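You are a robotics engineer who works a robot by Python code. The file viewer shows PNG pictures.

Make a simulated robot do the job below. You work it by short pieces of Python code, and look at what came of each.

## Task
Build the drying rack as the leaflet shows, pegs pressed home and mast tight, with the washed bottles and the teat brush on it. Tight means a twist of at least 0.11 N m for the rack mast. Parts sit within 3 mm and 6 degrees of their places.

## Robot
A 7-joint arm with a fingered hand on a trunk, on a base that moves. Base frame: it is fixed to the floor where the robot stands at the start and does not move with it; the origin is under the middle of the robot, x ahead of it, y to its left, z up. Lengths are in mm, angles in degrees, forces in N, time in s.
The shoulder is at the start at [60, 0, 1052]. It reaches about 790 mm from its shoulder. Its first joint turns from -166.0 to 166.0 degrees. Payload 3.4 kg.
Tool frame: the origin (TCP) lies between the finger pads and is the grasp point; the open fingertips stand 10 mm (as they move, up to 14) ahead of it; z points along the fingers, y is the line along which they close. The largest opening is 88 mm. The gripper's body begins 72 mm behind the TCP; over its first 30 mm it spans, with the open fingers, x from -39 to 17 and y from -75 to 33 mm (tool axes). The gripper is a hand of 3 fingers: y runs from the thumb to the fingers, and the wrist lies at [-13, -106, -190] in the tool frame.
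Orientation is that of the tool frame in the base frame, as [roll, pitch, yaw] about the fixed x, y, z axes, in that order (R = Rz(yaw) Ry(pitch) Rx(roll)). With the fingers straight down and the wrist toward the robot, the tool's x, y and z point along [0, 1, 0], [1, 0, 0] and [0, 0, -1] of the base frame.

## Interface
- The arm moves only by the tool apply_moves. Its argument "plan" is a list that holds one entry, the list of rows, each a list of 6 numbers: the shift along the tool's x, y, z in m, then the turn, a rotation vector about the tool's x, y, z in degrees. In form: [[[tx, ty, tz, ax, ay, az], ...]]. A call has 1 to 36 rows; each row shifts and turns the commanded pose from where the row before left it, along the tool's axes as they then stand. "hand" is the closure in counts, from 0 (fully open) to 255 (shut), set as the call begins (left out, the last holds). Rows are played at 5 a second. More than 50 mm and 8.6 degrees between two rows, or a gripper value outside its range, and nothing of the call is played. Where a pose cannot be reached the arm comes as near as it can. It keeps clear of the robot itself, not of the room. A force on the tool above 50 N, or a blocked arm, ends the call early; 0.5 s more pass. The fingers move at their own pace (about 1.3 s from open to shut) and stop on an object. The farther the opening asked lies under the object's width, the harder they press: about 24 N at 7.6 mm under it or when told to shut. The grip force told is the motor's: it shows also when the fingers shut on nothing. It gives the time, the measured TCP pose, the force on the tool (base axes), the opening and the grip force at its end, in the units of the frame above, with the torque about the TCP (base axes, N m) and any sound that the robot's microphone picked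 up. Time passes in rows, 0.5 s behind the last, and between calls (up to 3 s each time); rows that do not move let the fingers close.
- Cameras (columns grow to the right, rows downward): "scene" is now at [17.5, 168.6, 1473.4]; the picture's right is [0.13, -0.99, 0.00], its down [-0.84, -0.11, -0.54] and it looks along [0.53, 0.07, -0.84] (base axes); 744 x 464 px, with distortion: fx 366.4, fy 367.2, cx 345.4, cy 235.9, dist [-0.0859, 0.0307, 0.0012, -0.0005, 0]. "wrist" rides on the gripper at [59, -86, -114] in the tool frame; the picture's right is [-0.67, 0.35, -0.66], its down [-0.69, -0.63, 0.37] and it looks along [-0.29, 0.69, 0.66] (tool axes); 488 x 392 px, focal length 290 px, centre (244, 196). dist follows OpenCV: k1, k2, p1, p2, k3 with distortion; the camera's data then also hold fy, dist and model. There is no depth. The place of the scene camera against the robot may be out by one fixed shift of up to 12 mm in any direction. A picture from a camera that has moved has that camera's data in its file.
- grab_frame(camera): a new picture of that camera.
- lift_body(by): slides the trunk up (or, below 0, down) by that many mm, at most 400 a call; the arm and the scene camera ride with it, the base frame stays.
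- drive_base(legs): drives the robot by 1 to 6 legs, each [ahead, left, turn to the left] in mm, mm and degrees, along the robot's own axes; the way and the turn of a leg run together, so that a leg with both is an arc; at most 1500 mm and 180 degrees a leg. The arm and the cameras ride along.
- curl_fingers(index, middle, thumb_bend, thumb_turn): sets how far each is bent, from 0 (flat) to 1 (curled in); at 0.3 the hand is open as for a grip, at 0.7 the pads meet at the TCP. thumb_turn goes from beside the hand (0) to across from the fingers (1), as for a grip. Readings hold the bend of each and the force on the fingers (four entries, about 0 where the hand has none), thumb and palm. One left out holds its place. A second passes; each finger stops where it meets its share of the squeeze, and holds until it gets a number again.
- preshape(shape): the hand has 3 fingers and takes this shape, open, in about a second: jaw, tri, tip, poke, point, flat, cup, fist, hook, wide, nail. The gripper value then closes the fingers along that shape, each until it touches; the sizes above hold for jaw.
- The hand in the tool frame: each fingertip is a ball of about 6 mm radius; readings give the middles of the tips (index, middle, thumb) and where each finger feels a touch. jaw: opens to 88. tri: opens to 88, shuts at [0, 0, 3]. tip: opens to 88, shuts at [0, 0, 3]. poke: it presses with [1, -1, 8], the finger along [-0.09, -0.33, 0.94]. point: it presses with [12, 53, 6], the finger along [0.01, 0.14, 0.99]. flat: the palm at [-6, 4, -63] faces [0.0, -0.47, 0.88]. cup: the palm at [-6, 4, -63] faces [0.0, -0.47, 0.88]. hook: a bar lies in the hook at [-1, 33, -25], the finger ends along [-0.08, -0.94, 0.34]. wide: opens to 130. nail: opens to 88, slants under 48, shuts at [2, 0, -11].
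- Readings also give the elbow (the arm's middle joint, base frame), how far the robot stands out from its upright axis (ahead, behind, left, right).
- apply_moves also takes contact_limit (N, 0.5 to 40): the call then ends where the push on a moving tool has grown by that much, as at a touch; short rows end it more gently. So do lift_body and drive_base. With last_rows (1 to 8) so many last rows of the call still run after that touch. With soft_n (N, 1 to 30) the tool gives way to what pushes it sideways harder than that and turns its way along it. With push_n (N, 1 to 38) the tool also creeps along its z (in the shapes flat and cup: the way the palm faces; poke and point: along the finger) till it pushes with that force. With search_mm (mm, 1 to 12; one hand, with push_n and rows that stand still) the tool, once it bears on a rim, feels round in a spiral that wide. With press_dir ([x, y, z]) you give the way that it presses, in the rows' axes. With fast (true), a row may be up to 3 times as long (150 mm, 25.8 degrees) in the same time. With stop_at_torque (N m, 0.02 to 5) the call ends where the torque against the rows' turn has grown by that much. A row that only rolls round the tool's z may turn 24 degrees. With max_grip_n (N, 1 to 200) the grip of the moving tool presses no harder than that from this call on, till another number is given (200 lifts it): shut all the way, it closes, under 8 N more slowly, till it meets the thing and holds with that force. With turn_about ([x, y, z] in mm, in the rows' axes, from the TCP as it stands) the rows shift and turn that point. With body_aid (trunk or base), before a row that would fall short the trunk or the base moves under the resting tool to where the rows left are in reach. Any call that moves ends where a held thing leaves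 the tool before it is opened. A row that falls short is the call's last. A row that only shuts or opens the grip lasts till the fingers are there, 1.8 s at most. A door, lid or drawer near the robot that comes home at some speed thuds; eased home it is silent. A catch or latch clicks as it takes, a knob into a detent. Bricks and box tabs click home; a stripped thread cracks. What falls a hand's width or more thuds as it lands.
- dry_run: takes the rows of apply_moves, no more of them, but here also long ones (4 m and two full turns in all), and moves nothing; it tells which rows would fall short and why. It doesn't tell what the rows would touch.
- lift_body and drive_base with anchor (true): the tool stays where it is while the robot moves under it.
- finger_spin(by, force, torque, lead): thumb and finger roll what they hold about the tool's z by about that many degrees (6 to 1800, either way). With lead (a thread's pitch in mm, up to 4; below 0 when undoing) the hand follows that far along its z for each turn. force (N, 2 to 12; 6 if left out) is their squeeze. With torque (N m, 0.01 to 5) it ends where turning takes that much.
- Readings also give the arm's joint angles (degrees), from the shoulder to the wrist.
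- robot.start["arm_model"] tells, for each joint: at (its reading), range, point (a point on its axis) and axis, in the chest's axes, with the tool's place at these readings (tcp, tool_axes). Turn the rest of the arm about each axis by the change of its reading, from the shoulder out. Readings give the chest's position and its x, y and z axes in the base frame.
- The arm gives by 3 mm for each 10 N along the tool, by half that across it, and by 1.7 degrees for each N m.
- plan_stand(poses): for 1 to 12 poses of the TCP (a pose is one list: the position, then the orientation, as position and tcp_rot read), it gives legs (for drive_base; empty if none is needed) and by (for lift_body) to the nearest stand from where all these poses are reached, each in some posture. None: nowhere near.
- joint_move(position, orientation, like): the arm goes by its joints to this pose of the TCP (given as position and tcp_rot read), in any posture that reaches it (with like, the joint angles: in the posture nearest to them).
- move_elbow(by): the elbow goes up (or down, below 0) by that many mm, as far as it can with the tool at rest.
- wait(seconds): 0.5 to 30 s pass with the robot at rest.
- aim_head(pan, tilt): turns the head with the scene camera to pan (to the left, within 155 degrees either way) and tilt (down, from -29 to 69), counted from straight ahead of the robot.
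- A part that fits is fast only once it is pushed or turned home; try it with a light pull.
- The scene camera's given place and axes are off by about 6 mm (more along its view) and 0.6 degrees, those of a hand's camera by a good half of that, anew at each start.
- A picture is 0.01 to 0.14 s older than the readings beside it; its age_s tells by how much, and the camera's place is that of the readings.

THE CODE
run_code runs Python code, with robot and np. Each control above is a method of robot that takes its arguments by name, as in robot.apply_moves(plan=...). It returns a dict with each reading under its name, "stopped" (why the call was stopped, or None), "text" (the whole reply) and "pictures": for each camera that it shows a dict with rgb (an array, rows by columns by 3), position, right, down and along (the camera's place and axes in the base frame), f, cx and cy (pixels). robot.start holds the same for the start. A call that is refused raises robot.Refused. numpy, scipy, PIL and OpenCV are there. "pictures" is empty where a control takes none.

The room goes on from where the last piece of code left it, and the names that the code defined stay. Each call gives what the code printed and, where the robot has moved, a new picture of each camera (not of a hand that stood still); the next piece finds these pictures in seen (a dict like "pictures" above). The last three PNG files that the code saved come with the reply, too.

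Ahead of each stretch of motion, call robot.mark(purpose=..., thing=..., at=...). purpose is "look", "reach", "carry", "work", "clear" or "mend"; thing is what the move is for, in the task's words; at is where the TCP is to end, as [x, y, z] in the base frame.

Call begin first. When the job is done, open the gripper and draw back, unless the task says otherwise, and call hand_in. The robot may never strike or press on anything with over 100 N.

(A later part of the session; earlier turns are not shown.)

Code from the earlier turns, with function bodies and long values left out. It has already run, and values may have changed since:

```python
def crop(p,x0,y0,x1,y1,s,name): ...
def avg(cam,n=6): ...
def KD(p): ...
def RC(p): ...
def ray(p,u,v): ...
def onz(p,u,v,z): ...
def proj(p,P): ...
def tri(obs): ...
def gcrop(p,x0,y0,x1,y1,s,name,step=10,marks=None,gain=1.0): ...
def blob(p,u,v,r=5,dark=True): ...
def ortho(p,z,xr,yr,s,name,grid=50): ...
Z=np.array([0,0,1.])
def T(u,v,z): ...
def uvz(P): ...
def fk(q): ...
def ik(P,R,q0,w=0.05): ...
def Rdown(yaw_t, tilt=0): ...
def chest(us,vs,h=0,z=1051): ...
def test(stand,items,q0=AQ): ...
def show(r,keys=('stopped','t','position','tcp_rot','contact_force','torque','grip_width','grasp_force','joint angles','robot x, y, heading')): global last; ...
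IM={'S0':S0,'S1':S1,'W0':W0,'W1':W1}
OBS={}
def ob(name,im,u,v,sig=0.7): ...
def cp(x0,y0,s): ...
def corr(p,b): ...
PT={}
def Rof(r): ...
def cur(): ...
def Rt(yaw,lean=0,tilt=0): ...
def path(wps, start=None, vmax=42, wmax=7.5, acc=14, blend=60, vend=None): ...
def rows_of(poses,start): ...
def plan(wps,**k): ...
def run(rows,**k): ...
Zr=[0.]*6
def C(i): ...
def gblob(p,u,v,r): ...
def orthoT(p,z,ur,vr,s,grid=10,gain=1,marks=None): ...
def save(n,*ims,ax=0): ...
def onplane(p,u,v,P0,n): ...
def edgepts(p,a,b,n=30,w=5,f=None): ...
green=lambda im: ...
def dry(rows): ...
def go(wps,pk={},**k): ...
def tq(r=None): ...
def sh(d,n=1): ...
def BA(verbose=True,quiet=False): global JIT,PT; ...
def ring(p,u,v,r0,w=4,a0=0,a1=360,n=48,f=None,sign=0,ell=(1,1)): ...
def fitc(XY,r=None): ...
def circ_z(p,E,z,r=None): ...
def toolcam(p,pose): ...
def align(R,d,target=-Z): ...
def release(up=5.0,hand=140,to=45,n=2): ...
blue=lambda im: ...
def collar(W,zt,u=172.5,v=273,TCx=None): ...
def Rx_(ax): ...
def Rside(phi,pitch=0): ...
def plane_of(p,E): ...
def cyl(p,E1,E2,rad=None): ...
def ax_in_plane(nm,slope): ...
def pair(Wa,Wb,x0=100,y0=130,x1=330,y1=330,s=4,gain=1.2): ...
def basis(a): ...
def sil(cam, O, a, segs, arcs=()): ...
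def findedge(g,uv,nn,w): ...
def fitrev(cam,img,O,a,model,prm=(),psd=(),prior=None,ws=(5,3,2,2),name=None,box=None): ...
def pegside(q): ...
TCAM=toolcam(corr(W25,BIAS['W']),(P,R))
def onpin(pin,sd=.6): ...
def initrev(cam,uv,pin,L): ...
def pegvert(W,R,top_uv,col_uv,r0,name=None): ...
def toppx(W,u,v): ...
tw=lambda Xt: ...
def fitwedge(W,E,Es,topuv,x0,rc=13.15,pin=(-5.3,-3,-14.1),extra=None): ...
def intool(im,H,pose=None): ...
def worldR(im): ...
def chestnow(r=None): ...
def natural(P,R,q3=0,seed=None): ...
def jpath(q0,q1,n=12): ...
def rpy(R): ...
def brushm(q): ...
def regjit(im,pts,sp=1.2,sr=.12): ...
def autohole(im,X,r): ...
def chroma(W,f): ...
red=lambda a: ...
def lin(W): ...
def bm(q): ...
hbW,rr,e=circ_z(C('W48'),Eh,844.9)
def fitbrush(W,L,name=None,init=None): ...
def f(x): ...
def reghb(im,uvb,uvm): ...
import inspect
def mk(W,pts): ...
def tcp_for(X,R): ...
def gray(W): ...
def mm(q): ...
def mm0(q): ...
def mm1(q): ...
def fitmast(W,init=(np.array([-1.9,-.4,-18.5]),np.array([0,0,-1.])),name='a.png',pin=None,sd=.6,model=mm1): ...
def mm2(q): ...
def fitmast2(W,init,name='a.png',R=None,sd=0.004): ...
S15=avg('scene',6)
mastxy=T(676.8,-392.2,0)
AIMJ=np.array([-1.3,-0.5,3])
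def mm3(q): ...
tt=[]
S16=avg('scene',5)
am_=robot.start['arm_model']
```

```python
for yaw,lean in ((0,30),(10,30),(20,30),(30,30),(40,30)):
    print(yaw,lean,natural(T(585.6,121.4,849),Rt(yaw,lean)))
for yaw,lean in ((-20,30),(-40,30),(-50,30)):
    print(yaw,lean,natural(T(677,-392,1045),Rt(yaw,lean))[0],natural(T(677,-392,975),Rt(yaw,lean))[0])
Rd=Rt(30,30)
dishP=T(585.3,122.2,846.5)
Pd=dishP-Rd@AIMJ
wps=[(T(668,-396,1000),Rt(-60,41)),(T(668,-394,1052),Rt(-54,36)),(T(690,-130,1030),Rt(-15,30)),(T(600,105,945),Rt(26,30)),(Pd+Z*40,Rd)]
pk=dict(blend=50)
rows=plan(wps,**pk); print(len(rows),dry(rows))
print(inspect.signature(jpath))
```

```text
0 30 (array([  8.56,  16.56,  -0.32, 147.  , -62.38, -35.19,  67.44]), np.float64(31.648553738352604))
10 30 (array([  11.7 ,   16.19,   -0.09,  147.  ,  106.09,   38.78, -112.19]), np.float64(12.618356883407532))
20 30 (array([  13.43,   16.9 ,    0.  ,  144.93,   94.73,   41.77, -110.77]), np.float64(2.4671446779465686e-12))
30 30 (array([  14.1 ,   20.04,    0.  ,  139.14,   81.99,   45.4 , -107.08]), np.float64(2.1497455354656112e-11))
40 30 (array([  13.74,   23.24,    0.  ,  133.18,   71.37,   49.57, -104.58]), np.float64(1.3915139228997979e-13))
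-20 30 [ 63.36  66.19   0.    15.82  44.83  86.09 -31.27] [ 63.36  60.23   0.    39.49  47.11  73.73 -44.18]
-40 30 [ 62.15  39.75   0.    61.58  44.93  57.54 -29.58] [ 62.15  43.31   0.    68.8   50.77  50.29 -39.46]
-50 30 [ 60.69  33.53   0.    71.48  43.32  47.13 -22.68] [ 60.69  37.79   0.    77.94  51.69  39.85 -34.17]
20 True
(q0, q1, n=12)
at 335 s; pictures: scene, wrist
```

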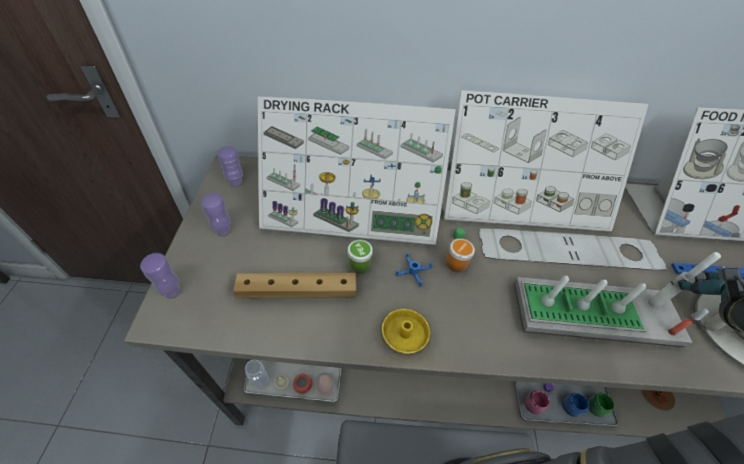

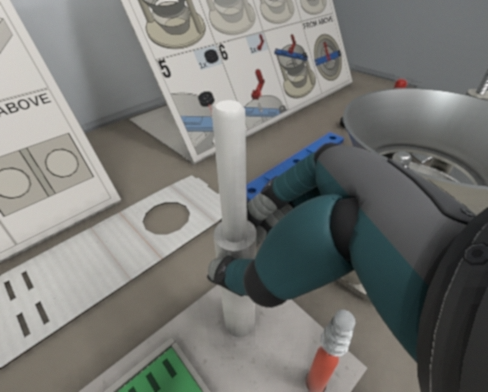

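```python
robot.mark(purpose="clear",thing="rack mast",at=list(map(float,T(668,-394,1052))))
r=run([Zr]*2,hand=112)
print(r['grip_width'],r['contact_force'],r['stopped'])
robot.mark(purpose="reach",thing="dish",at=list(map(float,Pd)))
r=go(wps,pk); show(r)
W69=avg('wrist',6); IM['W69']=W69; S17=avg('scene',4); IM['S17']=S17
c=C('W69')
gcrop(W69,110,190,330,380,5,'a.png',gain=1.1,marks=[tuple(proj(c,T(585.3,122.2,z))[0]) for z in (855,821)])
```

```text
stopped: None; t: 337.2; position: [776.4, -102.1, 933.6]; tcp_rot: [179.7, -45.1, 48.6]; contact_force: [-0.8, -0.2, 0.2]; torque: [-0.02, 0.01, 0.01]; grip_width: 48.9; grasp_force: 0.0; joint angles: [78.6, 41.7, 22.0, 90.5, 73.4, 23.6, -50.6]; robot x, y, heading: [198.5, 127.0, 22.7]
  uvz [ 678.23 -391.44  933.6 ]
  mean force: [0.74, 0.42, 0.47] | finger forces: [0.0, 0.0, 0.0, 0.0, 0.0, 0.1] | fingertips: [[6.2, 30.3, 3.0], [-8.6, 30.6, 2.9], [-0.2, -31.5, 2.3]] | joints allow a turn about the tool's z of: [90.0, -80.0]
48.9 [-0.8, -0.2, 0.2] None
stopped: None; t: 342.4; position: [496.0, 337.9, 890.9]; tcp_rot: [180.0, -30.2, 142.4]; contact_force: [-0.1, -0.3, -0.2]; torque: [0.0, -0.01, -0.03]; grip_width: 48.8; grasp_force: 0.0; joint angles: [50.0, 14.0, 36.8, 139.2, 67.2, 40.5, -91.6]; robot x, y, heading: [198.5, 127.1, 22.7]
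  uvz [587.55 122.37 890.9 ]
  finger forces: [0.0, 0.0, 0.1, 0.0, 0.0, 0.0] | fingertips: [[4.9, 31.2, 2.9], [-8.6, 30.6, 2.9], [0.1, -30.9, 2.3]] | joints allow a turn about the tool's z of: [30.0, -190.0]
stopped: None; t: 342.4; position: [496.0, 337.9, 890.9]; tcp_rot: [180.0, -30.2, 142.4]; contact_force: [-0.1, -0.3, -0.2]; torque: [0.0, -0.01, -0.03]; grip_width: 48.8; grasp_force: 0.0; joint angles: [50.0, 14.0, 36.8, 139.2, 67.2, 40.5, -91.6]; robot x, y, heading: [198.5, 127.1, 22.7]
  uvz [587.55 122.37 890.9 ]
at 342 s; pictures: scene, wrist, a.png
```

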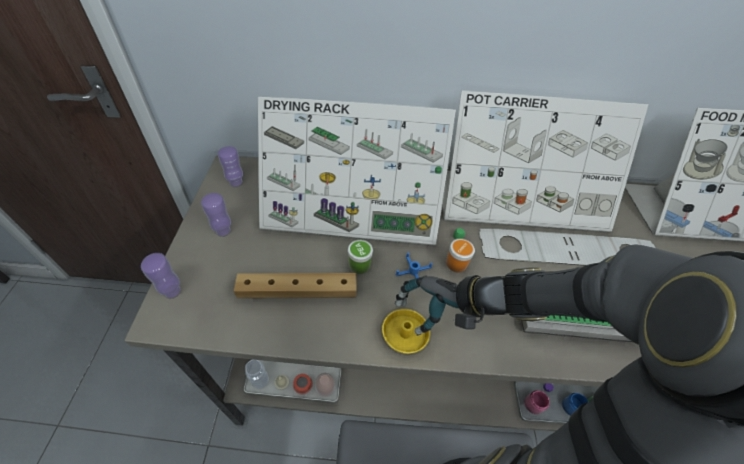

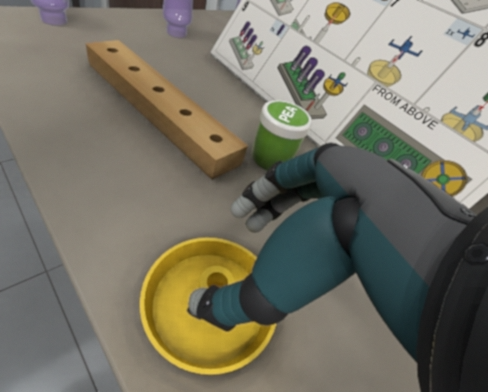

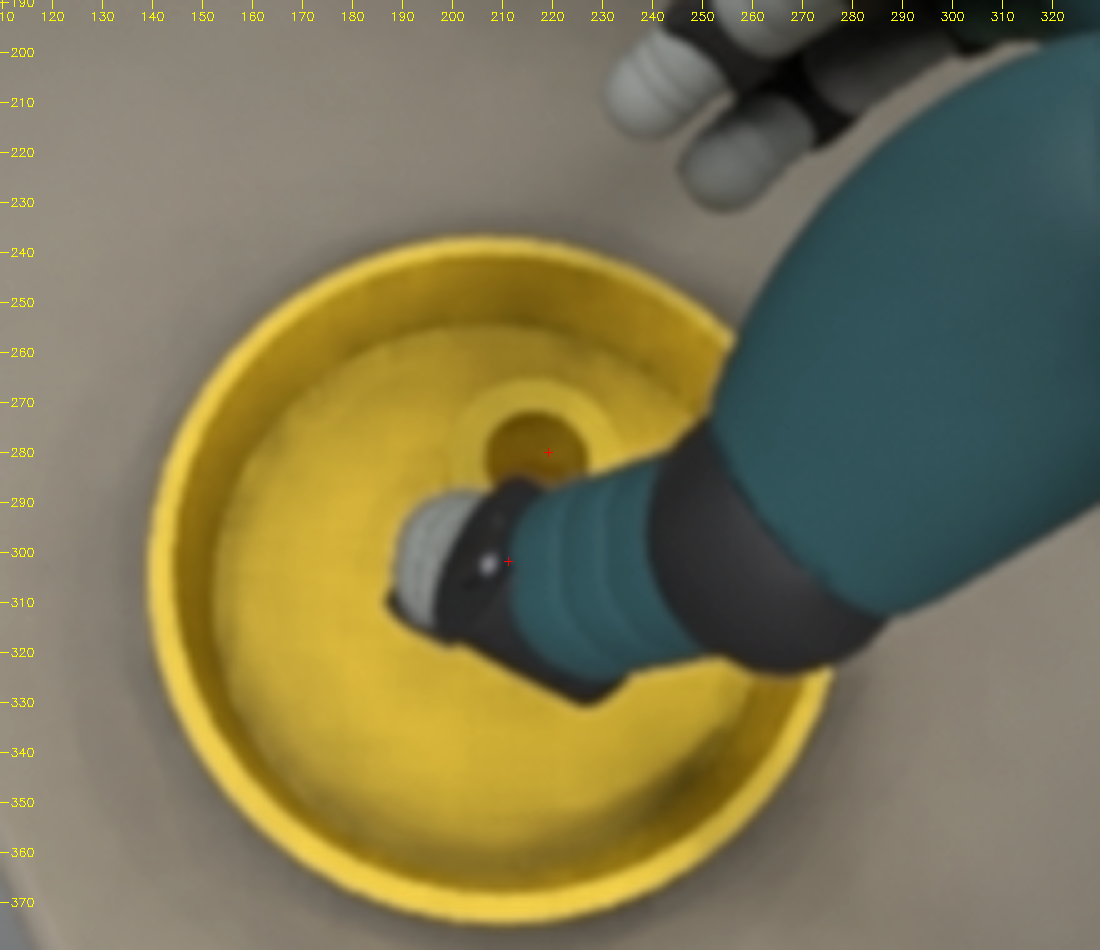

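```python
from scipy.optimize import least_squares
from scipy.ndimage import map_coordinates, gaussian_filter
def yel(W):
    g=W['rgb'].astype(float); return (g[...,0]+g[...,1])/2-g[...,2]
def circ3(O,a,r,ts):
    e1,e2=basis(a); return O+r*(np.cos(ts)[:,None]*e1+np.sin(ts)[:,None]*e2)
def edgeC(cam,img,O,a,r,w=4,n=72,sign=-1,thr=6,mask=None):
    ts=np.linspace(0,2*np.pi,n,endpoint=False); uv=proj(cam,circ3(O,a,r,ts)); uv2=proj(cam,circ3(O,a,r+.5,ts))
    tg=np.roll(uv,-1,0)-np.roll(uv,1,0); nr=np.c_[tg[:,1],-tg[:,0]]; nr/=np.linalg.norm(nr,axis=1)[:,None]; nr*=np.sign(((uv2-uv)*nr).sum(1))[:,None]
    s=np.arange(-w,w+.01,.25); out=[]
    for p,q in zip(uv,nr):
        pts=p+s[:,None]*q
        if pts.min()<1 or pts[:,0].max()>img.shape[1]-2 or pts[:,1].max()>img.shape[0]-2: continue
        if mask is not None and map_coordinates(mask.astype(float),[pts[:,1],pts[:,0]],order=1).max()>0.3: continue
        v=map_coordinates(img,[pts[:,1],pts[:,0]],order=3); g=np.gradient(v,.25)*sign; k=g.argmax()
        if g[k]>thr and 0<k<len(s)-1:
            kk=slice(max(k-4,0),k+5); wv=np.clip(g[kk]-g[k]*.5,0,None); out.append(p+q*(s[kk]*wv).sum()/wv.sum())
    return np.array(out)
def rres(cam,E,O,a,r):
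    X=np.array([onplane(cam,u,v,O,a) for u,v in E]); return np.linalg.norm(X-O,axis=1)-r
def handmask(W):
    g=W['rgb'].astype(float); m=(g[...,0]<g[...,2]+3)|(g.mean(2)<55)
    return gaussian_filter(m.astype(float),1)>.5
cS=C('S16'); cW=C('W69')
X=tri([(cS,406.8,325.1),(cW,216.8,281.7)]); print('hub top',uvz(X[0]),X[1])
O=T(584.5,123,840)
for it in range(3):
    Ew=edgeC(cW,yel(W69),O,Z,45 if it==0 else rr,w=7 if it==0 else 3,mask=handmask(W69)); 
    Es=edgeC(cS,yel(S16),O,Z,45 if it==0 else rr,w=3)
    f=least_squares(lambda x:np.r_[rres(cW,Ew,x[:3],Z,x[3]),rres(cS,Es,x[:3],Z,x[3])*.4],np.r_[O,45],loss='soft_l1',f_scale=.3); O=f.x[:3]; rr=f.x[3]
    print(uvz(O),rr,len(Ew),len(Es),np.std(f.fun))
for z in (836,840,844):
    f=least_squares(lambda x:rres(cW,Ew,np.r_[x[:2],z],Z,x[2]),np.r_[O[:2],45],loss='soft_l1',f_scale=.3); f2=least_squares(lambda x:rres(cS,Es,np.r_[x[:2],z],Z,x[2]),np.r_[O[:2],45],loss='soft_l1',f_scale=.3)
    print(z,uvz(np.r_[f.x[:2],z]),f.x[2],np.std(f.fun),uvz(np.r_[f2.x[:2],z]),f2.x[2])
for z in (852,855,858): print(z,uvz(onz(cW,216.8,281.7,z)),uvz(onz(cS,406.8,325.1,z)))
gcrop(W69,110,190,330,380,5,'a.png',gain=1.1,marks=[tuple(p) for p in Ew])
gcrop(W69,330,0,488,200,7,'b.png',gain=1.1)
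```

```text
hub top [584.37 122.35 855.49] [1.1, 1.1]
[583.81 122.09 835.44] 45.941530477796455 54 72 0.442367438293882
[583.75 122.06 835.5 ] 45.93965094326269 58 72 0.4313840840960384
[583.77 122.07 835.51] 45.93915220507645 58 72 0.42967267056121805
836 [583.3  121.95 836.  ] 45.71722035261106 0.07845871017221014 [585.35 122.52 836.  ] 46.27515054246325
840 [581.81 120.87 840.  ] 44.73566247650549 0.07677373162303966 [583.37 123.06 840.  ] 45.98933935451854
844 [580.33 119.8  844.  ] 43.7541061034723 0.07508879022622914 [581.39 123.6  844.  ] 45.70352813383563
852 [584.64 123.04 852.  ] [587.38 122.02 852.  ]
855 [583.4  122.14 855.  ] [585.85 122.43 855.  ]
858 [582.16 121.24 858.  ] [584.32 122.85 858.  ]
at 342 s; pictures: a.png, b.png
```

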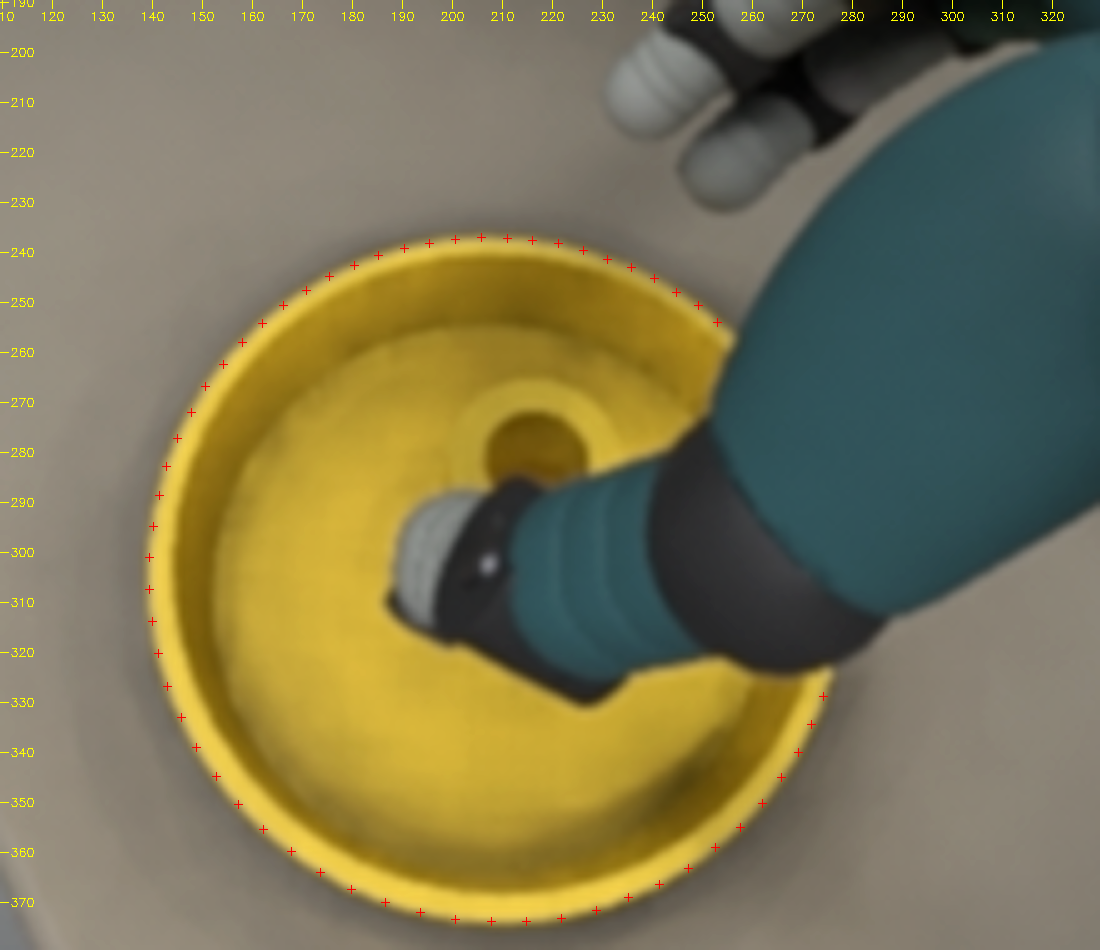

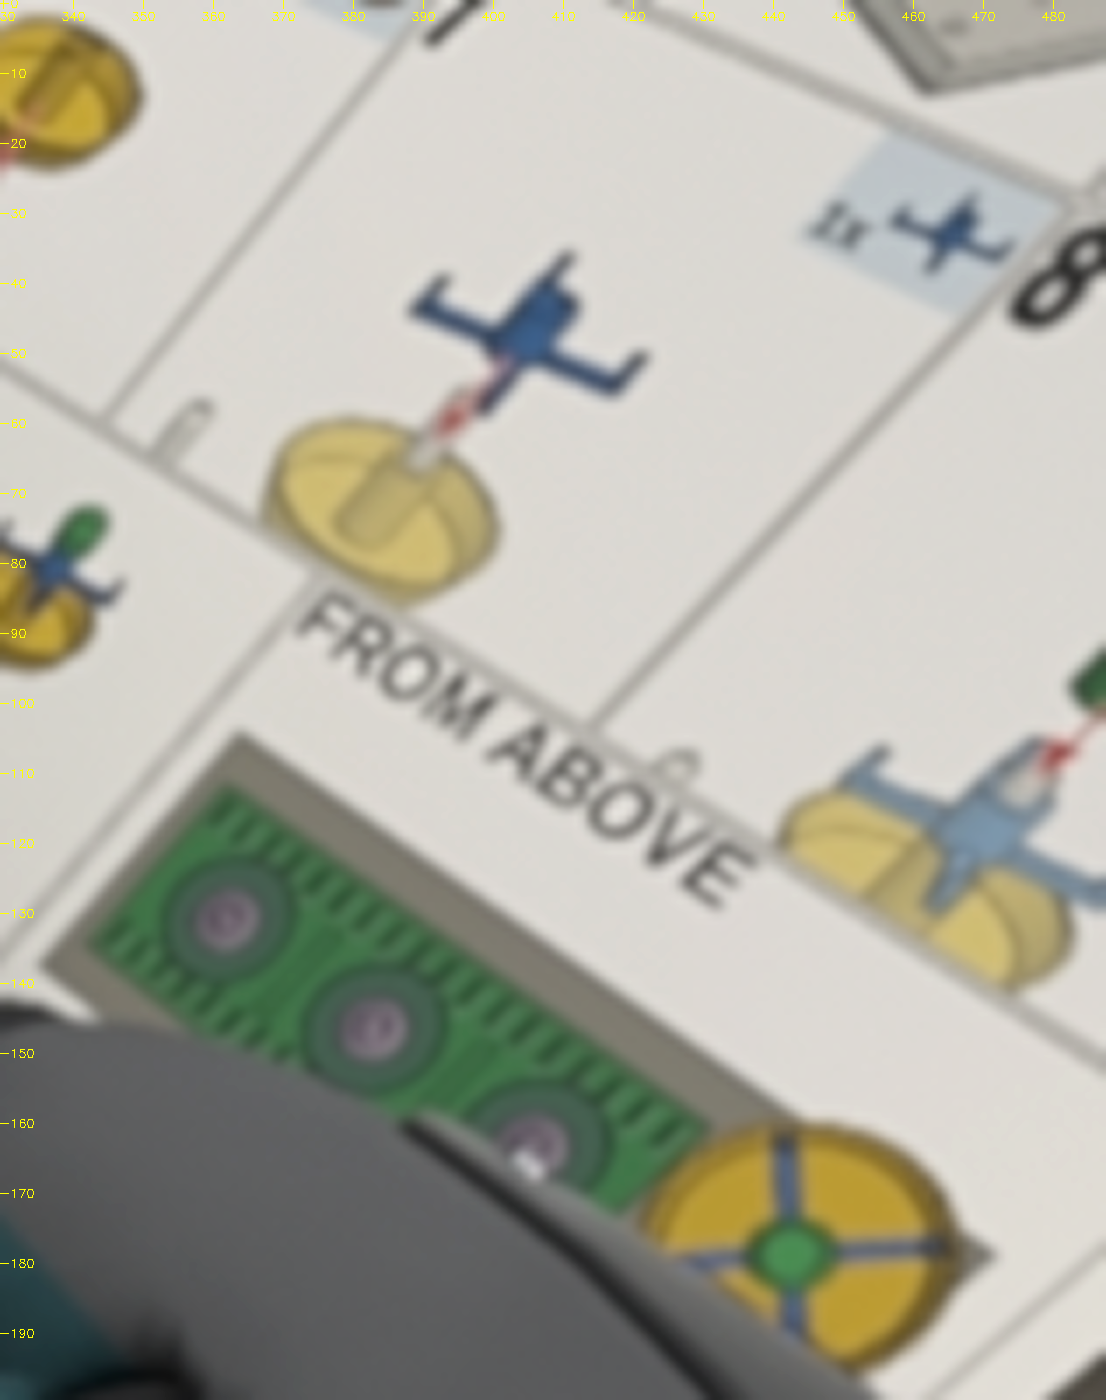

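```python
P,R=cur(); up=R.T@Z
Xh=onplane(TCAM,216.8,281.7,up*(855.3-P[2]),up)
d=(Xh-up*9)-AIMJ; print(Xh,d,uvz(P+R@Xh), uvz(R@d))
dv=up*(d@up); dl=d-dv
rows=[list((dl*.6+dv*.25)/1000)+[0,0,0],list((dl*.4+dv*.35)/1000)+[0,0,0],list(dv*.28/1000)+[0,0,0],list(dv*.12/1000)+[0,0,0]]
r=run(rows,hand=135); show(r)
W70=avg('wrist',6); IM['W70']=W70
gcrop(W70,130,160,330,370,5,'a.png',gain=1.1,marks=[tuple(proj(TCAM,AIMJ+up*9)[0])])
```

```text
[-17.63  -3.99  30.93] [-20.85  -3.49  35.71] [583.94 120.66 855.3 ] [ -2.99  -1.79 -41.35]
stopped: None; t: 343.6; position: [493.5, 333.8, 848.5]; tcp_rot: [180.0, -30.2, 142.4]; contact_force: [0.4, 0.3, -0.6]; torque: [0.0, 0.03, -0.03]; grip_width: 40.3; grasp_force: 0.0; joint angles: [49.8, 24.9, 35.4, 138.9, 70.9, 33.6, -102.4]; robot x, y, heading: [198.5, 127.0, 22.7]
  uvz [583.67 119.54 848.5 ]
  finger forces: [0.0, 0.1, 0.1, 0.0, 0.0, 0.0] | fingertips: [[4.9, 26.0, 2.6], [-9.1, 26.6, 3.6], [-0.1, -26.9, 3.5]] | joints allow a turn about the tool's z of: [30.0, -190.0]
stopped: None; t: 343.6; position: [493.5, 333.8, 848.5]; tcp_rot: [180.0, -30.2, 142.4]; contact_force: [0.4, 0.3, -0.6]; torque: [0.0, 0.03, -0.03]; grip_width: 40.3; grasp_force: 0.0; joint angles: [49.8, 24.9, 35.4, 138.9, 70.9, 33.6, -102.4]; robot x, y, heading: [198.5, 127.0, 22.7]
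  uvz [583.67 119.54 848.5 ]
at 344 s; pictures: scene, wrist, a.png
```

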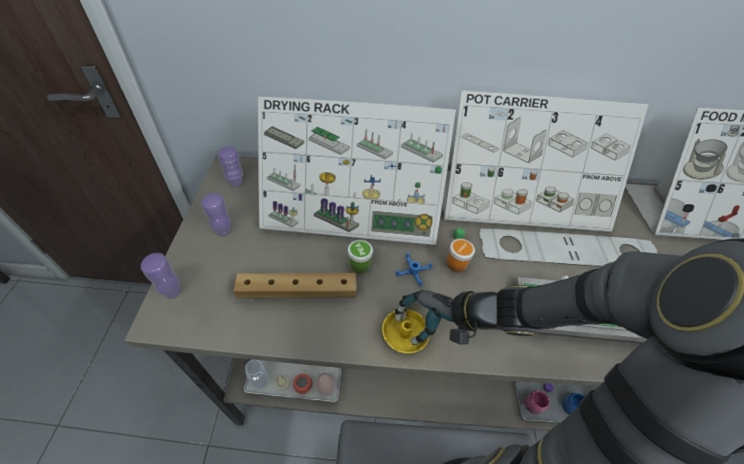

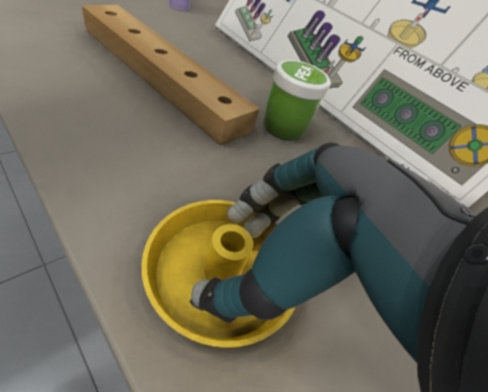

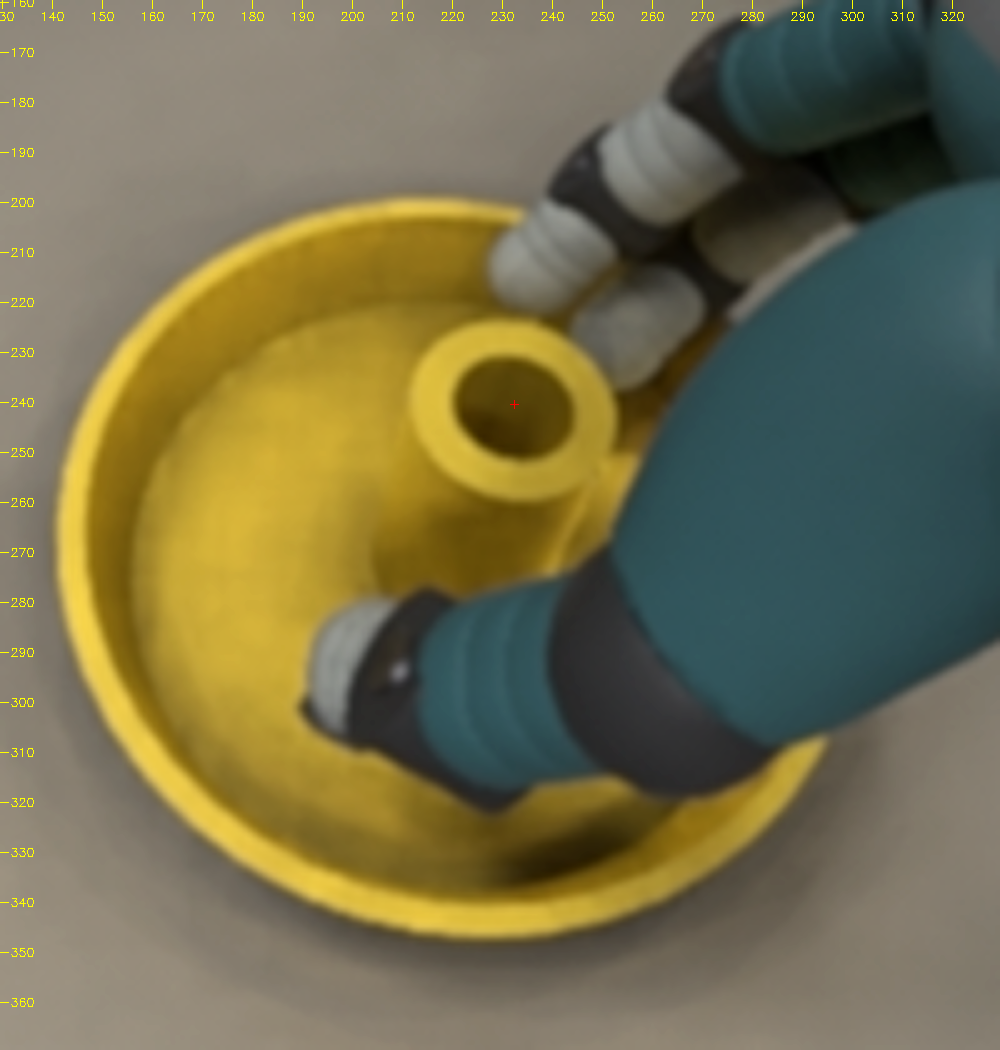

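```python
P,R=cur(); up=R.T@Z
def lum(W): return W['rgb'].astype(float)[...,:2].mean(2)
Xh=onplane(TCAM,232.3,241.2,up*(855.3-P[2]),up)
hmk=handmask(W70)
Er=edgeC(TCAM,yel(W70),Xh-up*19.3,up,45.8,w=5,mask=hmk)
Eh=edgeC(TCAM,lum(W70),Xh,up,6.4,w=3,n=36,sign=1)
Eo=edgeC(TCAM,lum(W70),Xh,up,11,w=2.5,n=36,sign=-1,thr=5)
f=least_squares(lambda x:np.r_[rres(TCAM,Er,x[:3]-up*x[3],up,x[4]),rres(TCAM,Eh,x[:3],up,x[5]),rres(TCAM,Eo,x[:3],up,x[6]),(x[:3]-Xh)@up],np.r_[Xh,19.3,45.8,6.4,11],loss='soft_l1',f_scale=.2)
print(f.x,np.std(f.fun),len(Er),len(Eh),len(Eo)); DD=f.x[3:].copy(); Od=f.x[:3].copy(); ad=up.copy()
robot.mark(purpose="reach",thing="dish",at=list(map(float,P)))
r=run([Zr]*2,hand=255,max_grip_n=12); show(r)
W71=avg('wrist',6); IM['W71']=W71
def fitdish(W,O,a,name='a.png'):
    hmk=handmask(W); e1,e2=basis(a); x=np.zeros(5)
    def pose(x):
        aa=a+e1*x[3]+e2*x[4]; return O+x[:3],aa/np.linalg.norm(aa)
    for w in (7,3,2):
        o,aa=pose(x)
        Er=edgeC(TCAM,yel(W),o-aa*DD[0],aa,DD[1],w=w,mask=hmk); Eh=edgeC(TCAM,lum(W),o,aa,DD[2],w=min(w,4),n=36,sign=1,mask=hmk)
        def res(x):
            o,aa=pose(x); return np.r_[rres(TCAM,Er,o-aa*DD[0],aa,DD[1]),rres(TCAM,Eh,o,aa,DD[2]) if len(Eh) else []]
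        f=least_squares(res,x,loss='soft_l1',f_scale=.2); x=f.x
    o,aa=pose(x)
    if name: gcrop(W,120,160,330,370,5,name,gain=1.1,marks=[tuple(p) for p in np.r_[Er,Eh]])
    return o,aa,np.median(abs(f.fun)),len(Er),len(Eh)
o=fitdish(W70,Od,ad,None); print(o, np.degrees(np.arccos(o[1]@up)))
o=fitdish(W71,Od,ad); print(o, np.degrees(np.arccos(o[1]@up)))
```

```text
[ 3.53 -1.46 -5.82 19.65 45.08  6.35 10.91] 0.0993015016937471 49 36 34
stopped: None; t: 345.3; position: [493.4, 333.8, 848.6]; tcp_rot: [180.0, -30.2, 142.4]; contact_force: [0.9, -0.2, 0.8]; torque: [0.01, 0.01, -0.01]; grip_width: 16.0; grasp_force: 12.0; joint angles: [49.8, 24.8, 35.5, 138.9, 70.9, 33.6, -102.5]; robot x, y, heading: [198.5, 127.0, 22.7]
  uvz [583.58 119.57 848.6 ]
  mean force: [-0.09, 0.17, 0.3] | finger forces: [7.3, 4.3, 0.0, 0.0, 11.3, 0.0] | fingertips: [[4.6, 13.4, 3.2], [-9.1, 13.9, 2.7], [0.6, -14.0, 2.2]] | touch: [[4.2, 8.9, 3.2], [-8.6, 10.4, 2.8], [-1.8, -9.4, 2.3]] | joints allow a turn about the tool's z of: [30.0, -190.0]
stopped: None; t: 345.3; position: [493.4, 333.8, 848.6]; tcp_rot: [180.0, -30.2, 142.4]; contact_force: [0.9, -0.2, 0.8]; torque: [0.01, 0.01, -0.01]; grip_width: 16.0; grasp_force: 12.0; joint angles: [49.8, 24.8, 35.5, 138.9, 70.9, 33.6, -102.5]; robot x, y, heading: [198.5, 127.0, 22.7]
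  uvz [583.58 119.57 848.6 ]
(array([ 3.63, -1.58, -5.97]), array([ 0.51, -0.  , -0.86]), np.float64(0.02300748742113612), 49, 1) 0.416381016025725
Traceback (most recent call last):
  File "code137", line 27, in <module>
    o=fitdish(W71,Od,ad); print(o, np.degrees(np.arccos(o[1]@up)))
  File "code137", line 24, in fitdish
    if name: gcrop(W,120,160,330,370,5,name,gain=1.1,marks=[tuple(p) for p in np.r_[Er,Eh]])
                                                                              ~~~~~^^^^^^^
ValueError: all the input arrays must have same number of dimensions, but the array at index 0 has 2 dimension(s) and the array at index 1 has 1 dimension(s)
at 345 s; pictures: scene, wrist
```

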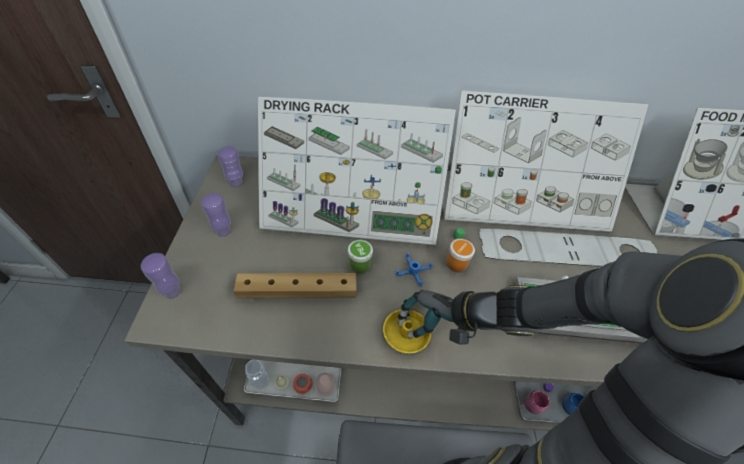

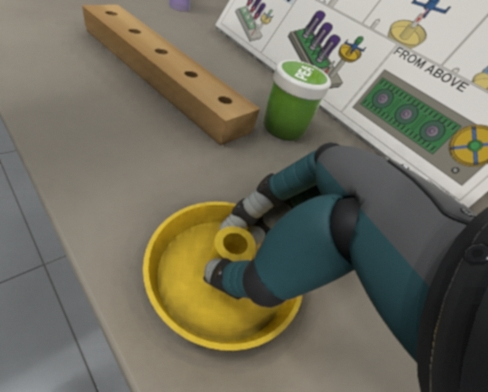

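```python
def fitdish(W,O,a,name='a.png'):
    hmk=handmask(W); e1,e2=basis(a); x=np.zeros(5)
    def pose(x):
        aa=a+e1*x[3]+e2*x[4]; return O+x[:3],aa/np.linalg.norm(aa)
    for w in (7,3,2):
        o,aa=pose(x)
        Er=edgeC(TCAM,yel(W),o-aa*DD[0],aa,DD[1],w=w,mask=hmk); Eh=edgeC(TCAM,lum(W),o,aa,DD[2],w=min(w,4),n=36,sign=1).reshape(-1,2)
        def res(x):
            o,aa=pose(x); return np.r_[rres(TCAM,Er,o-aa*DD[0],aa,DD[1]),rres(TCAM,Eh,o,aa,DD[2]) if len(Eh) else []]
        f=least_squares(res,x,loss='soft_l1',f_scale=.2); x=f.x
    o,aa=pose(x)
    if name: gcrop(W,120,160,330,370,5,name,gain=1.1,marks=[tuple(p) for p in np.r_[Er,Eh]])
    return o,aa,np.median(abs(f.fun)),len(Er),len(Eh)
o=fitdish(W71,Od,ad); print(o, np.degrees(np.arccos(o[1]@up))); Od,ad=o[0],o[1]
Rk=Rt(-48,30); mtop=mastxy+Z*1014
for du,dv in ((60,10),(50,0),(45,-15),(40,30),(30,50),(0,60)):
    Pk=T(676.8+du,-392.2+dv,1056)
    q=Rk.T@(mtop-Pk); cp_=TCAM['position']; 
    Xr=onplane(TCAM,*proj(TCAM,q)[0],Od-ad*DD[0],ad)
    print(du,dv,proj(TCAM,q)[0],np.linalg.norm(Xr-(Od-ad*DD[0])))
```

```text
(array([ 2.34, -2.32, -7.06]), array([ 0.5 ,  0.  , -0.87]), np.float64(0.03419159770910252), 51, 36) 0.26410513947196296
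60 10 [278.29 371.06] 58.19613793204681
50 0 [254.36 360.85] 50.86306624081641
45 -15 [226.3  364.25] 50.88653220421165
40 30 [287.94 321.81] 44.25130924166849
30 50 [303.79 295.57] 45.944461052238715
0 60 [291.56 253.93] 40.859134831013876
at 345 s; pictures: a.png
```

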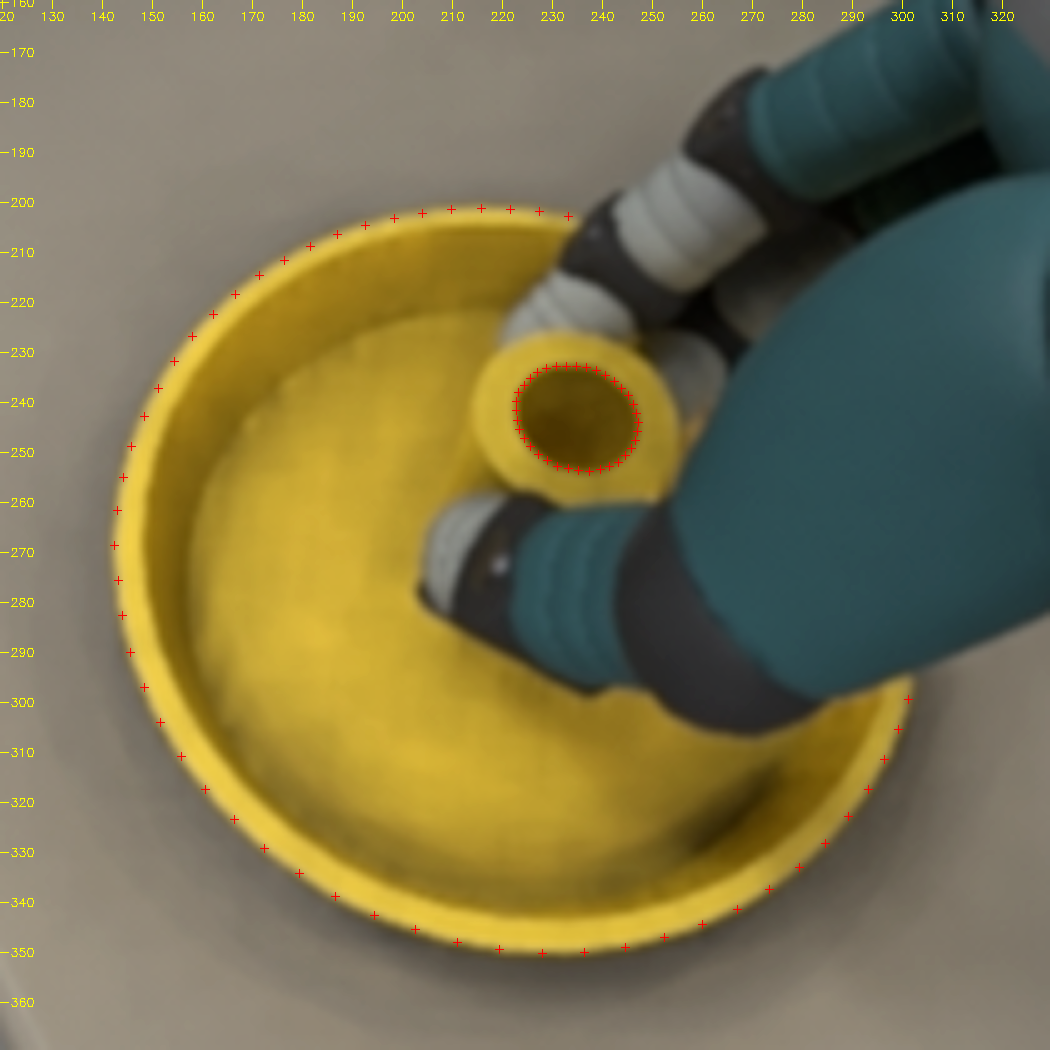

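```python
P,R=cur()
robot.mark(purpose="carry",thing="dish",at=list(map(float,mastxy+Z*973)))
wps=[(P+Z*60,R),(T(690,-20,1020),Rt(0,30)),(T(745,-230,1056),Rt(-32,30)),(T(731,-392,1056),Rk)]
pk=dict(vmax=38,acc=9,blend=80)
r=go(wps,pk); show(r)
W72=avg('wrist',6); IM['W72']=W72; S18=avg('scene',5); IM['S18']=S18
P,R=cur(); up=R.T@Z
o=fitdish(W72,Od,ad); print(o, np.degrees(np.arccos(o[1]@up)), uvz(R@o[1])); Od,ad=o[0],o[1]
gcrop(W72,190,300,330,392,8,'b.png',gain=1.1,marks=[tuple(proj(C('W72'),mastxy+Z*z)[0]) for z in (1014,945,845)])
```

```text
stopped: None; t: 350.7; position: [824.2, -81.3, 1057.1]; tcp_rot: [-179.9, -30.0, 64.3]; contact_force: [0.1, -0.4, 0.1]; torque: [-0.01, 0.01, -0.02]; grip_width: 13.1; grasp_force: 8.1; joint angles: [58.7, 42.8, 5.9, 54.5, 32.4, 50.2, -10.8]; robot x, y, heading: [198.5, 127.0, 22.7]
  uvz [ 730.35 -390.52 1057.1 ]
  finger forces: [4.5, 4.0, 0.1, 0.0, 7.8, 0.1] | fingertips: [[4.9, 10.6, 3.0], [-9.1, 13.9, 2.7], [0.9, -13.6, 3.4]] | touch: [[3.3, 9.1, 1.1], [-7.1, 9.7, 3.3], [-0.3, -10.2, 2.0]] | joints allow a turn about the tool's z of: [50.0, -40.0]
stopped: None; t: 350.7; position: [824.2, -81.3, 1057.1]; tcp_rot: [-179.9, -30.0, 64.3]; contact_force: [0.1, -0.4, 0.1]; torque: [-0.01, 0.01, -0.02]; grip_width: 13.1; grasp_force: 8.1; joint angles: [58.7, 42.8, 5.9, 54.5, 32.4, 50.2, -10.8]; robot x, y, heading: [198.5, 127.0, 22.7]
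  uvz [ 730.35 -390.52 1057.1 ]
(array([-0.05, -2.06, -7.21]), array([ 0.38,  0.01, -0.93]), np.float64(0.12257667422102259), 47, 36) 7.78894999862382 [-0.09 -0.1   0.99]
at 351 s; pictures: scene, wrist, a.png, b.png
```

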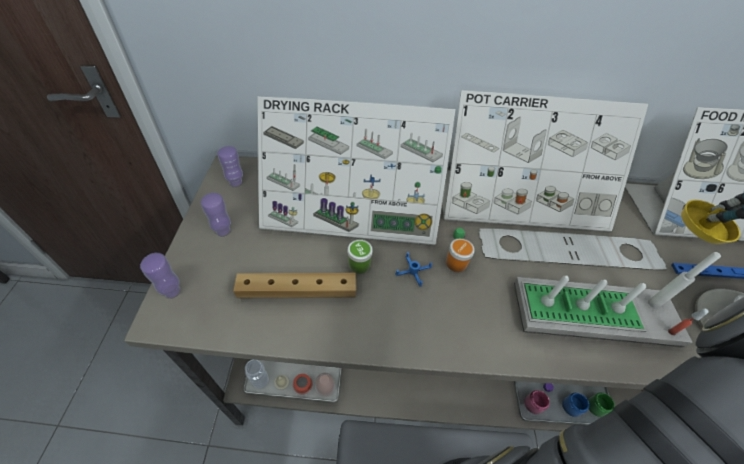

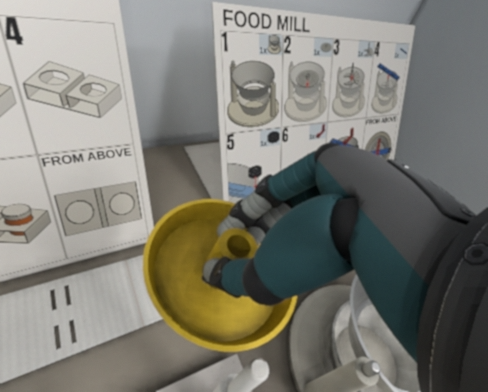

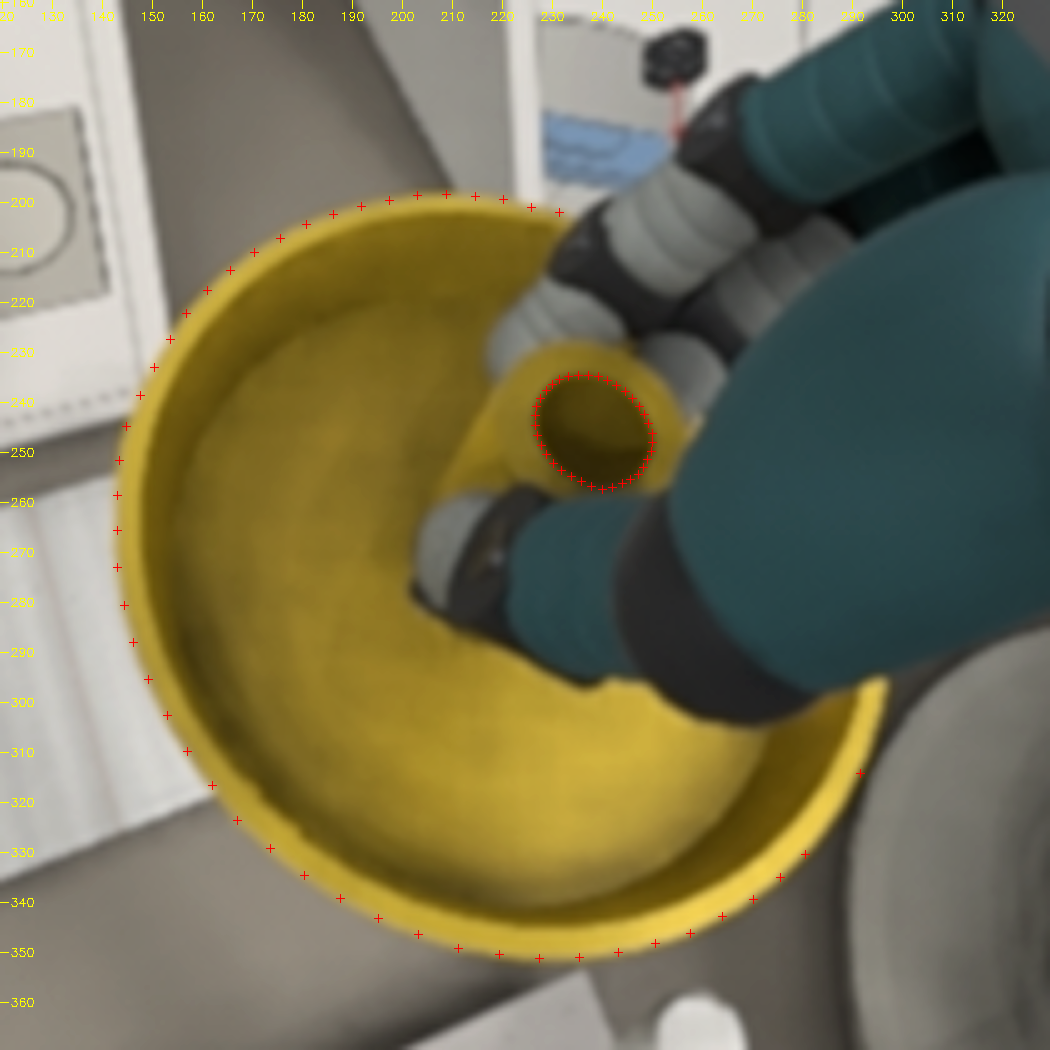

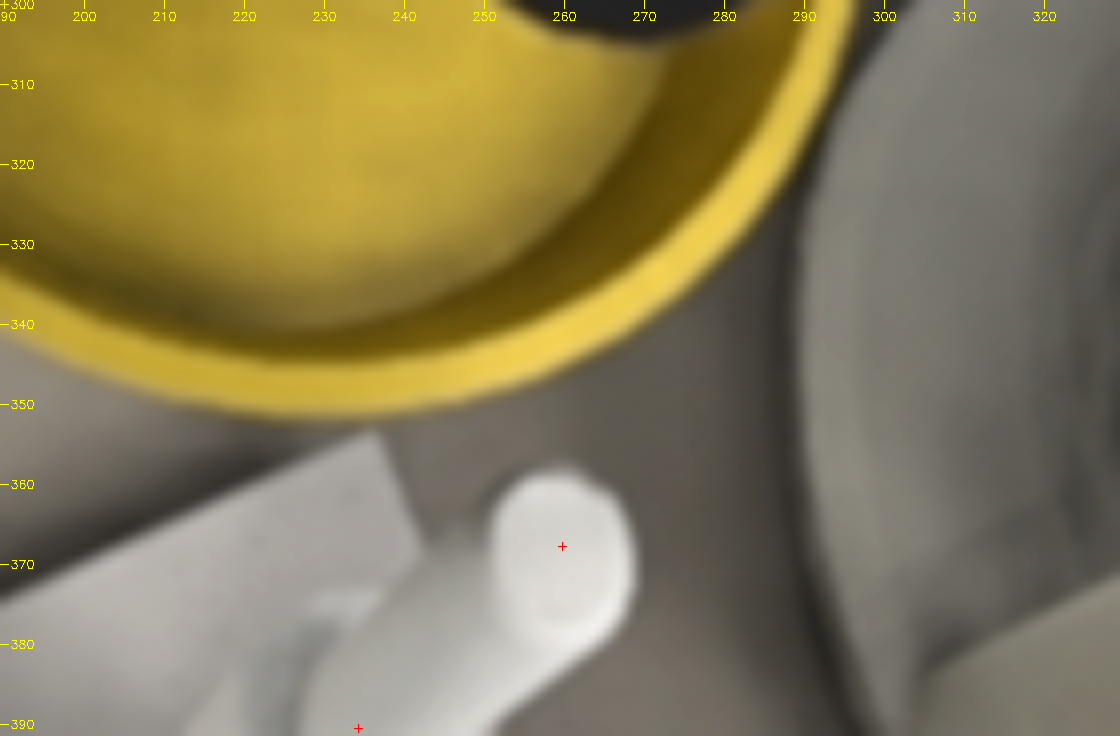

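```python
P,R=cur(); up=R.T@Z
Xm=onplane(TCAM,259.9,368.3,up*(1014-P[2]),up); Mw=P+R@Xm; print(uvz(Mw), uvz(onz(C('W72'),259.9,368.3,1014)))
R2=align(R,-ad); print(rpy(R2), R2@ad)
Bt=Od-ad*34.7
P2=Mw+Z*5-R2@Bt; print(uvz(P2))
r=go([(P2,R2)],dict(vmax=20,acc=8,wmax=3)); show(r)
W73=avg('wrist',6); IM['W73']=W73; S19=avg('scene',6); IM['S19']=S19
P,R=cur(); up=R.T@Z
o=fitdish(W73,Od,ad); print(o, np.degrees(np.arccos(o[1]@up)), uvz(R@o[1])); Od,ad=o[0],o[1]
Bt=Od-ad*34.7; print('hole bottom - mast top',uvz(P+R@Bt-Mw))
gcrop(W73,130,300,290,392,7,'b.png',gain=1.1,marks=[tuple(proj(TCAM,R.T@(Mw-Z*z-P))[0]) for z in (69,120,169)])
gcrop(S19,670,205,744,290,12,'c.png',gain=1.1)
```

```text
[ 675.91 -391.85 1014.  ] [ 676.59 -392.16 1014.  ]
[179.09097055652398, -22.263769660921, 64.74543973850288] [ 0. -0.  1.]
[ 679.42 -391.6  1047.07]
stopped: None; t: 352.0; position: [776.8, -101.6, 1046.6]; tcp_rot: [178.9, -22.2, 64.8]; contact_force: [0.1, 0.2, 0.3]; torque: [-0.01, 0.03, -0.04]; grip_width: 13.1; grasp_force: 8.1; joint angles: [61.3, 33.0, 5.0, 70.1, 30.8, 44.5, -18.3]; robot x, y, heading: [198.5, 127.0, 22.7]
  uvz [ 678.79 -391.13 1046.6 ]
  finger forces: [4.4, 3.8, 0.1, 0.1, 7.7, 0.0] | fingertips: [[4.9, 10.6, 3.0], [-9.1, 13.9, 2.7], [0.9, -13.6, 3.4]] | touch: [[3.7, 9.4, 3.4], [-7.8, 9.6, 3.1], [-0.4, -10.3, 1.9]] | joints allow a turn about the tool's z of: [70.0, -50.0]
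stopped: None; t: 352.0; position: [776.8, -101.6, 1046.6]; tcp_rot: [178.9, -22.2, 64.8]; contact_force: [0.1, 0.2, 0.3]; torque: [-0.01, 0.03, -0.04]; grip_width: 13.1; grasp_force: 8.1; joint angles: [61.3, 33.0, 5.0, 70.1, 30.8, 44.5, -18.3]; robot x, y, heading: [198.5, 127.0, 22.7]
  uvz [ 678.79 -391.13 1046.6 ]
(array([-0.09, -2.  , -7.1 ]), array([ 0.38,  0.01, -0.93]), np.float64(0.09332034389790334), 52, 36) 0.17906688758372788 [-0.  0.  1.]
hole bottom - mast top [-0.49  0.39  4.4 ]
at 352 s; pictures: scene, wrist, a.png, b.png, c.png
```

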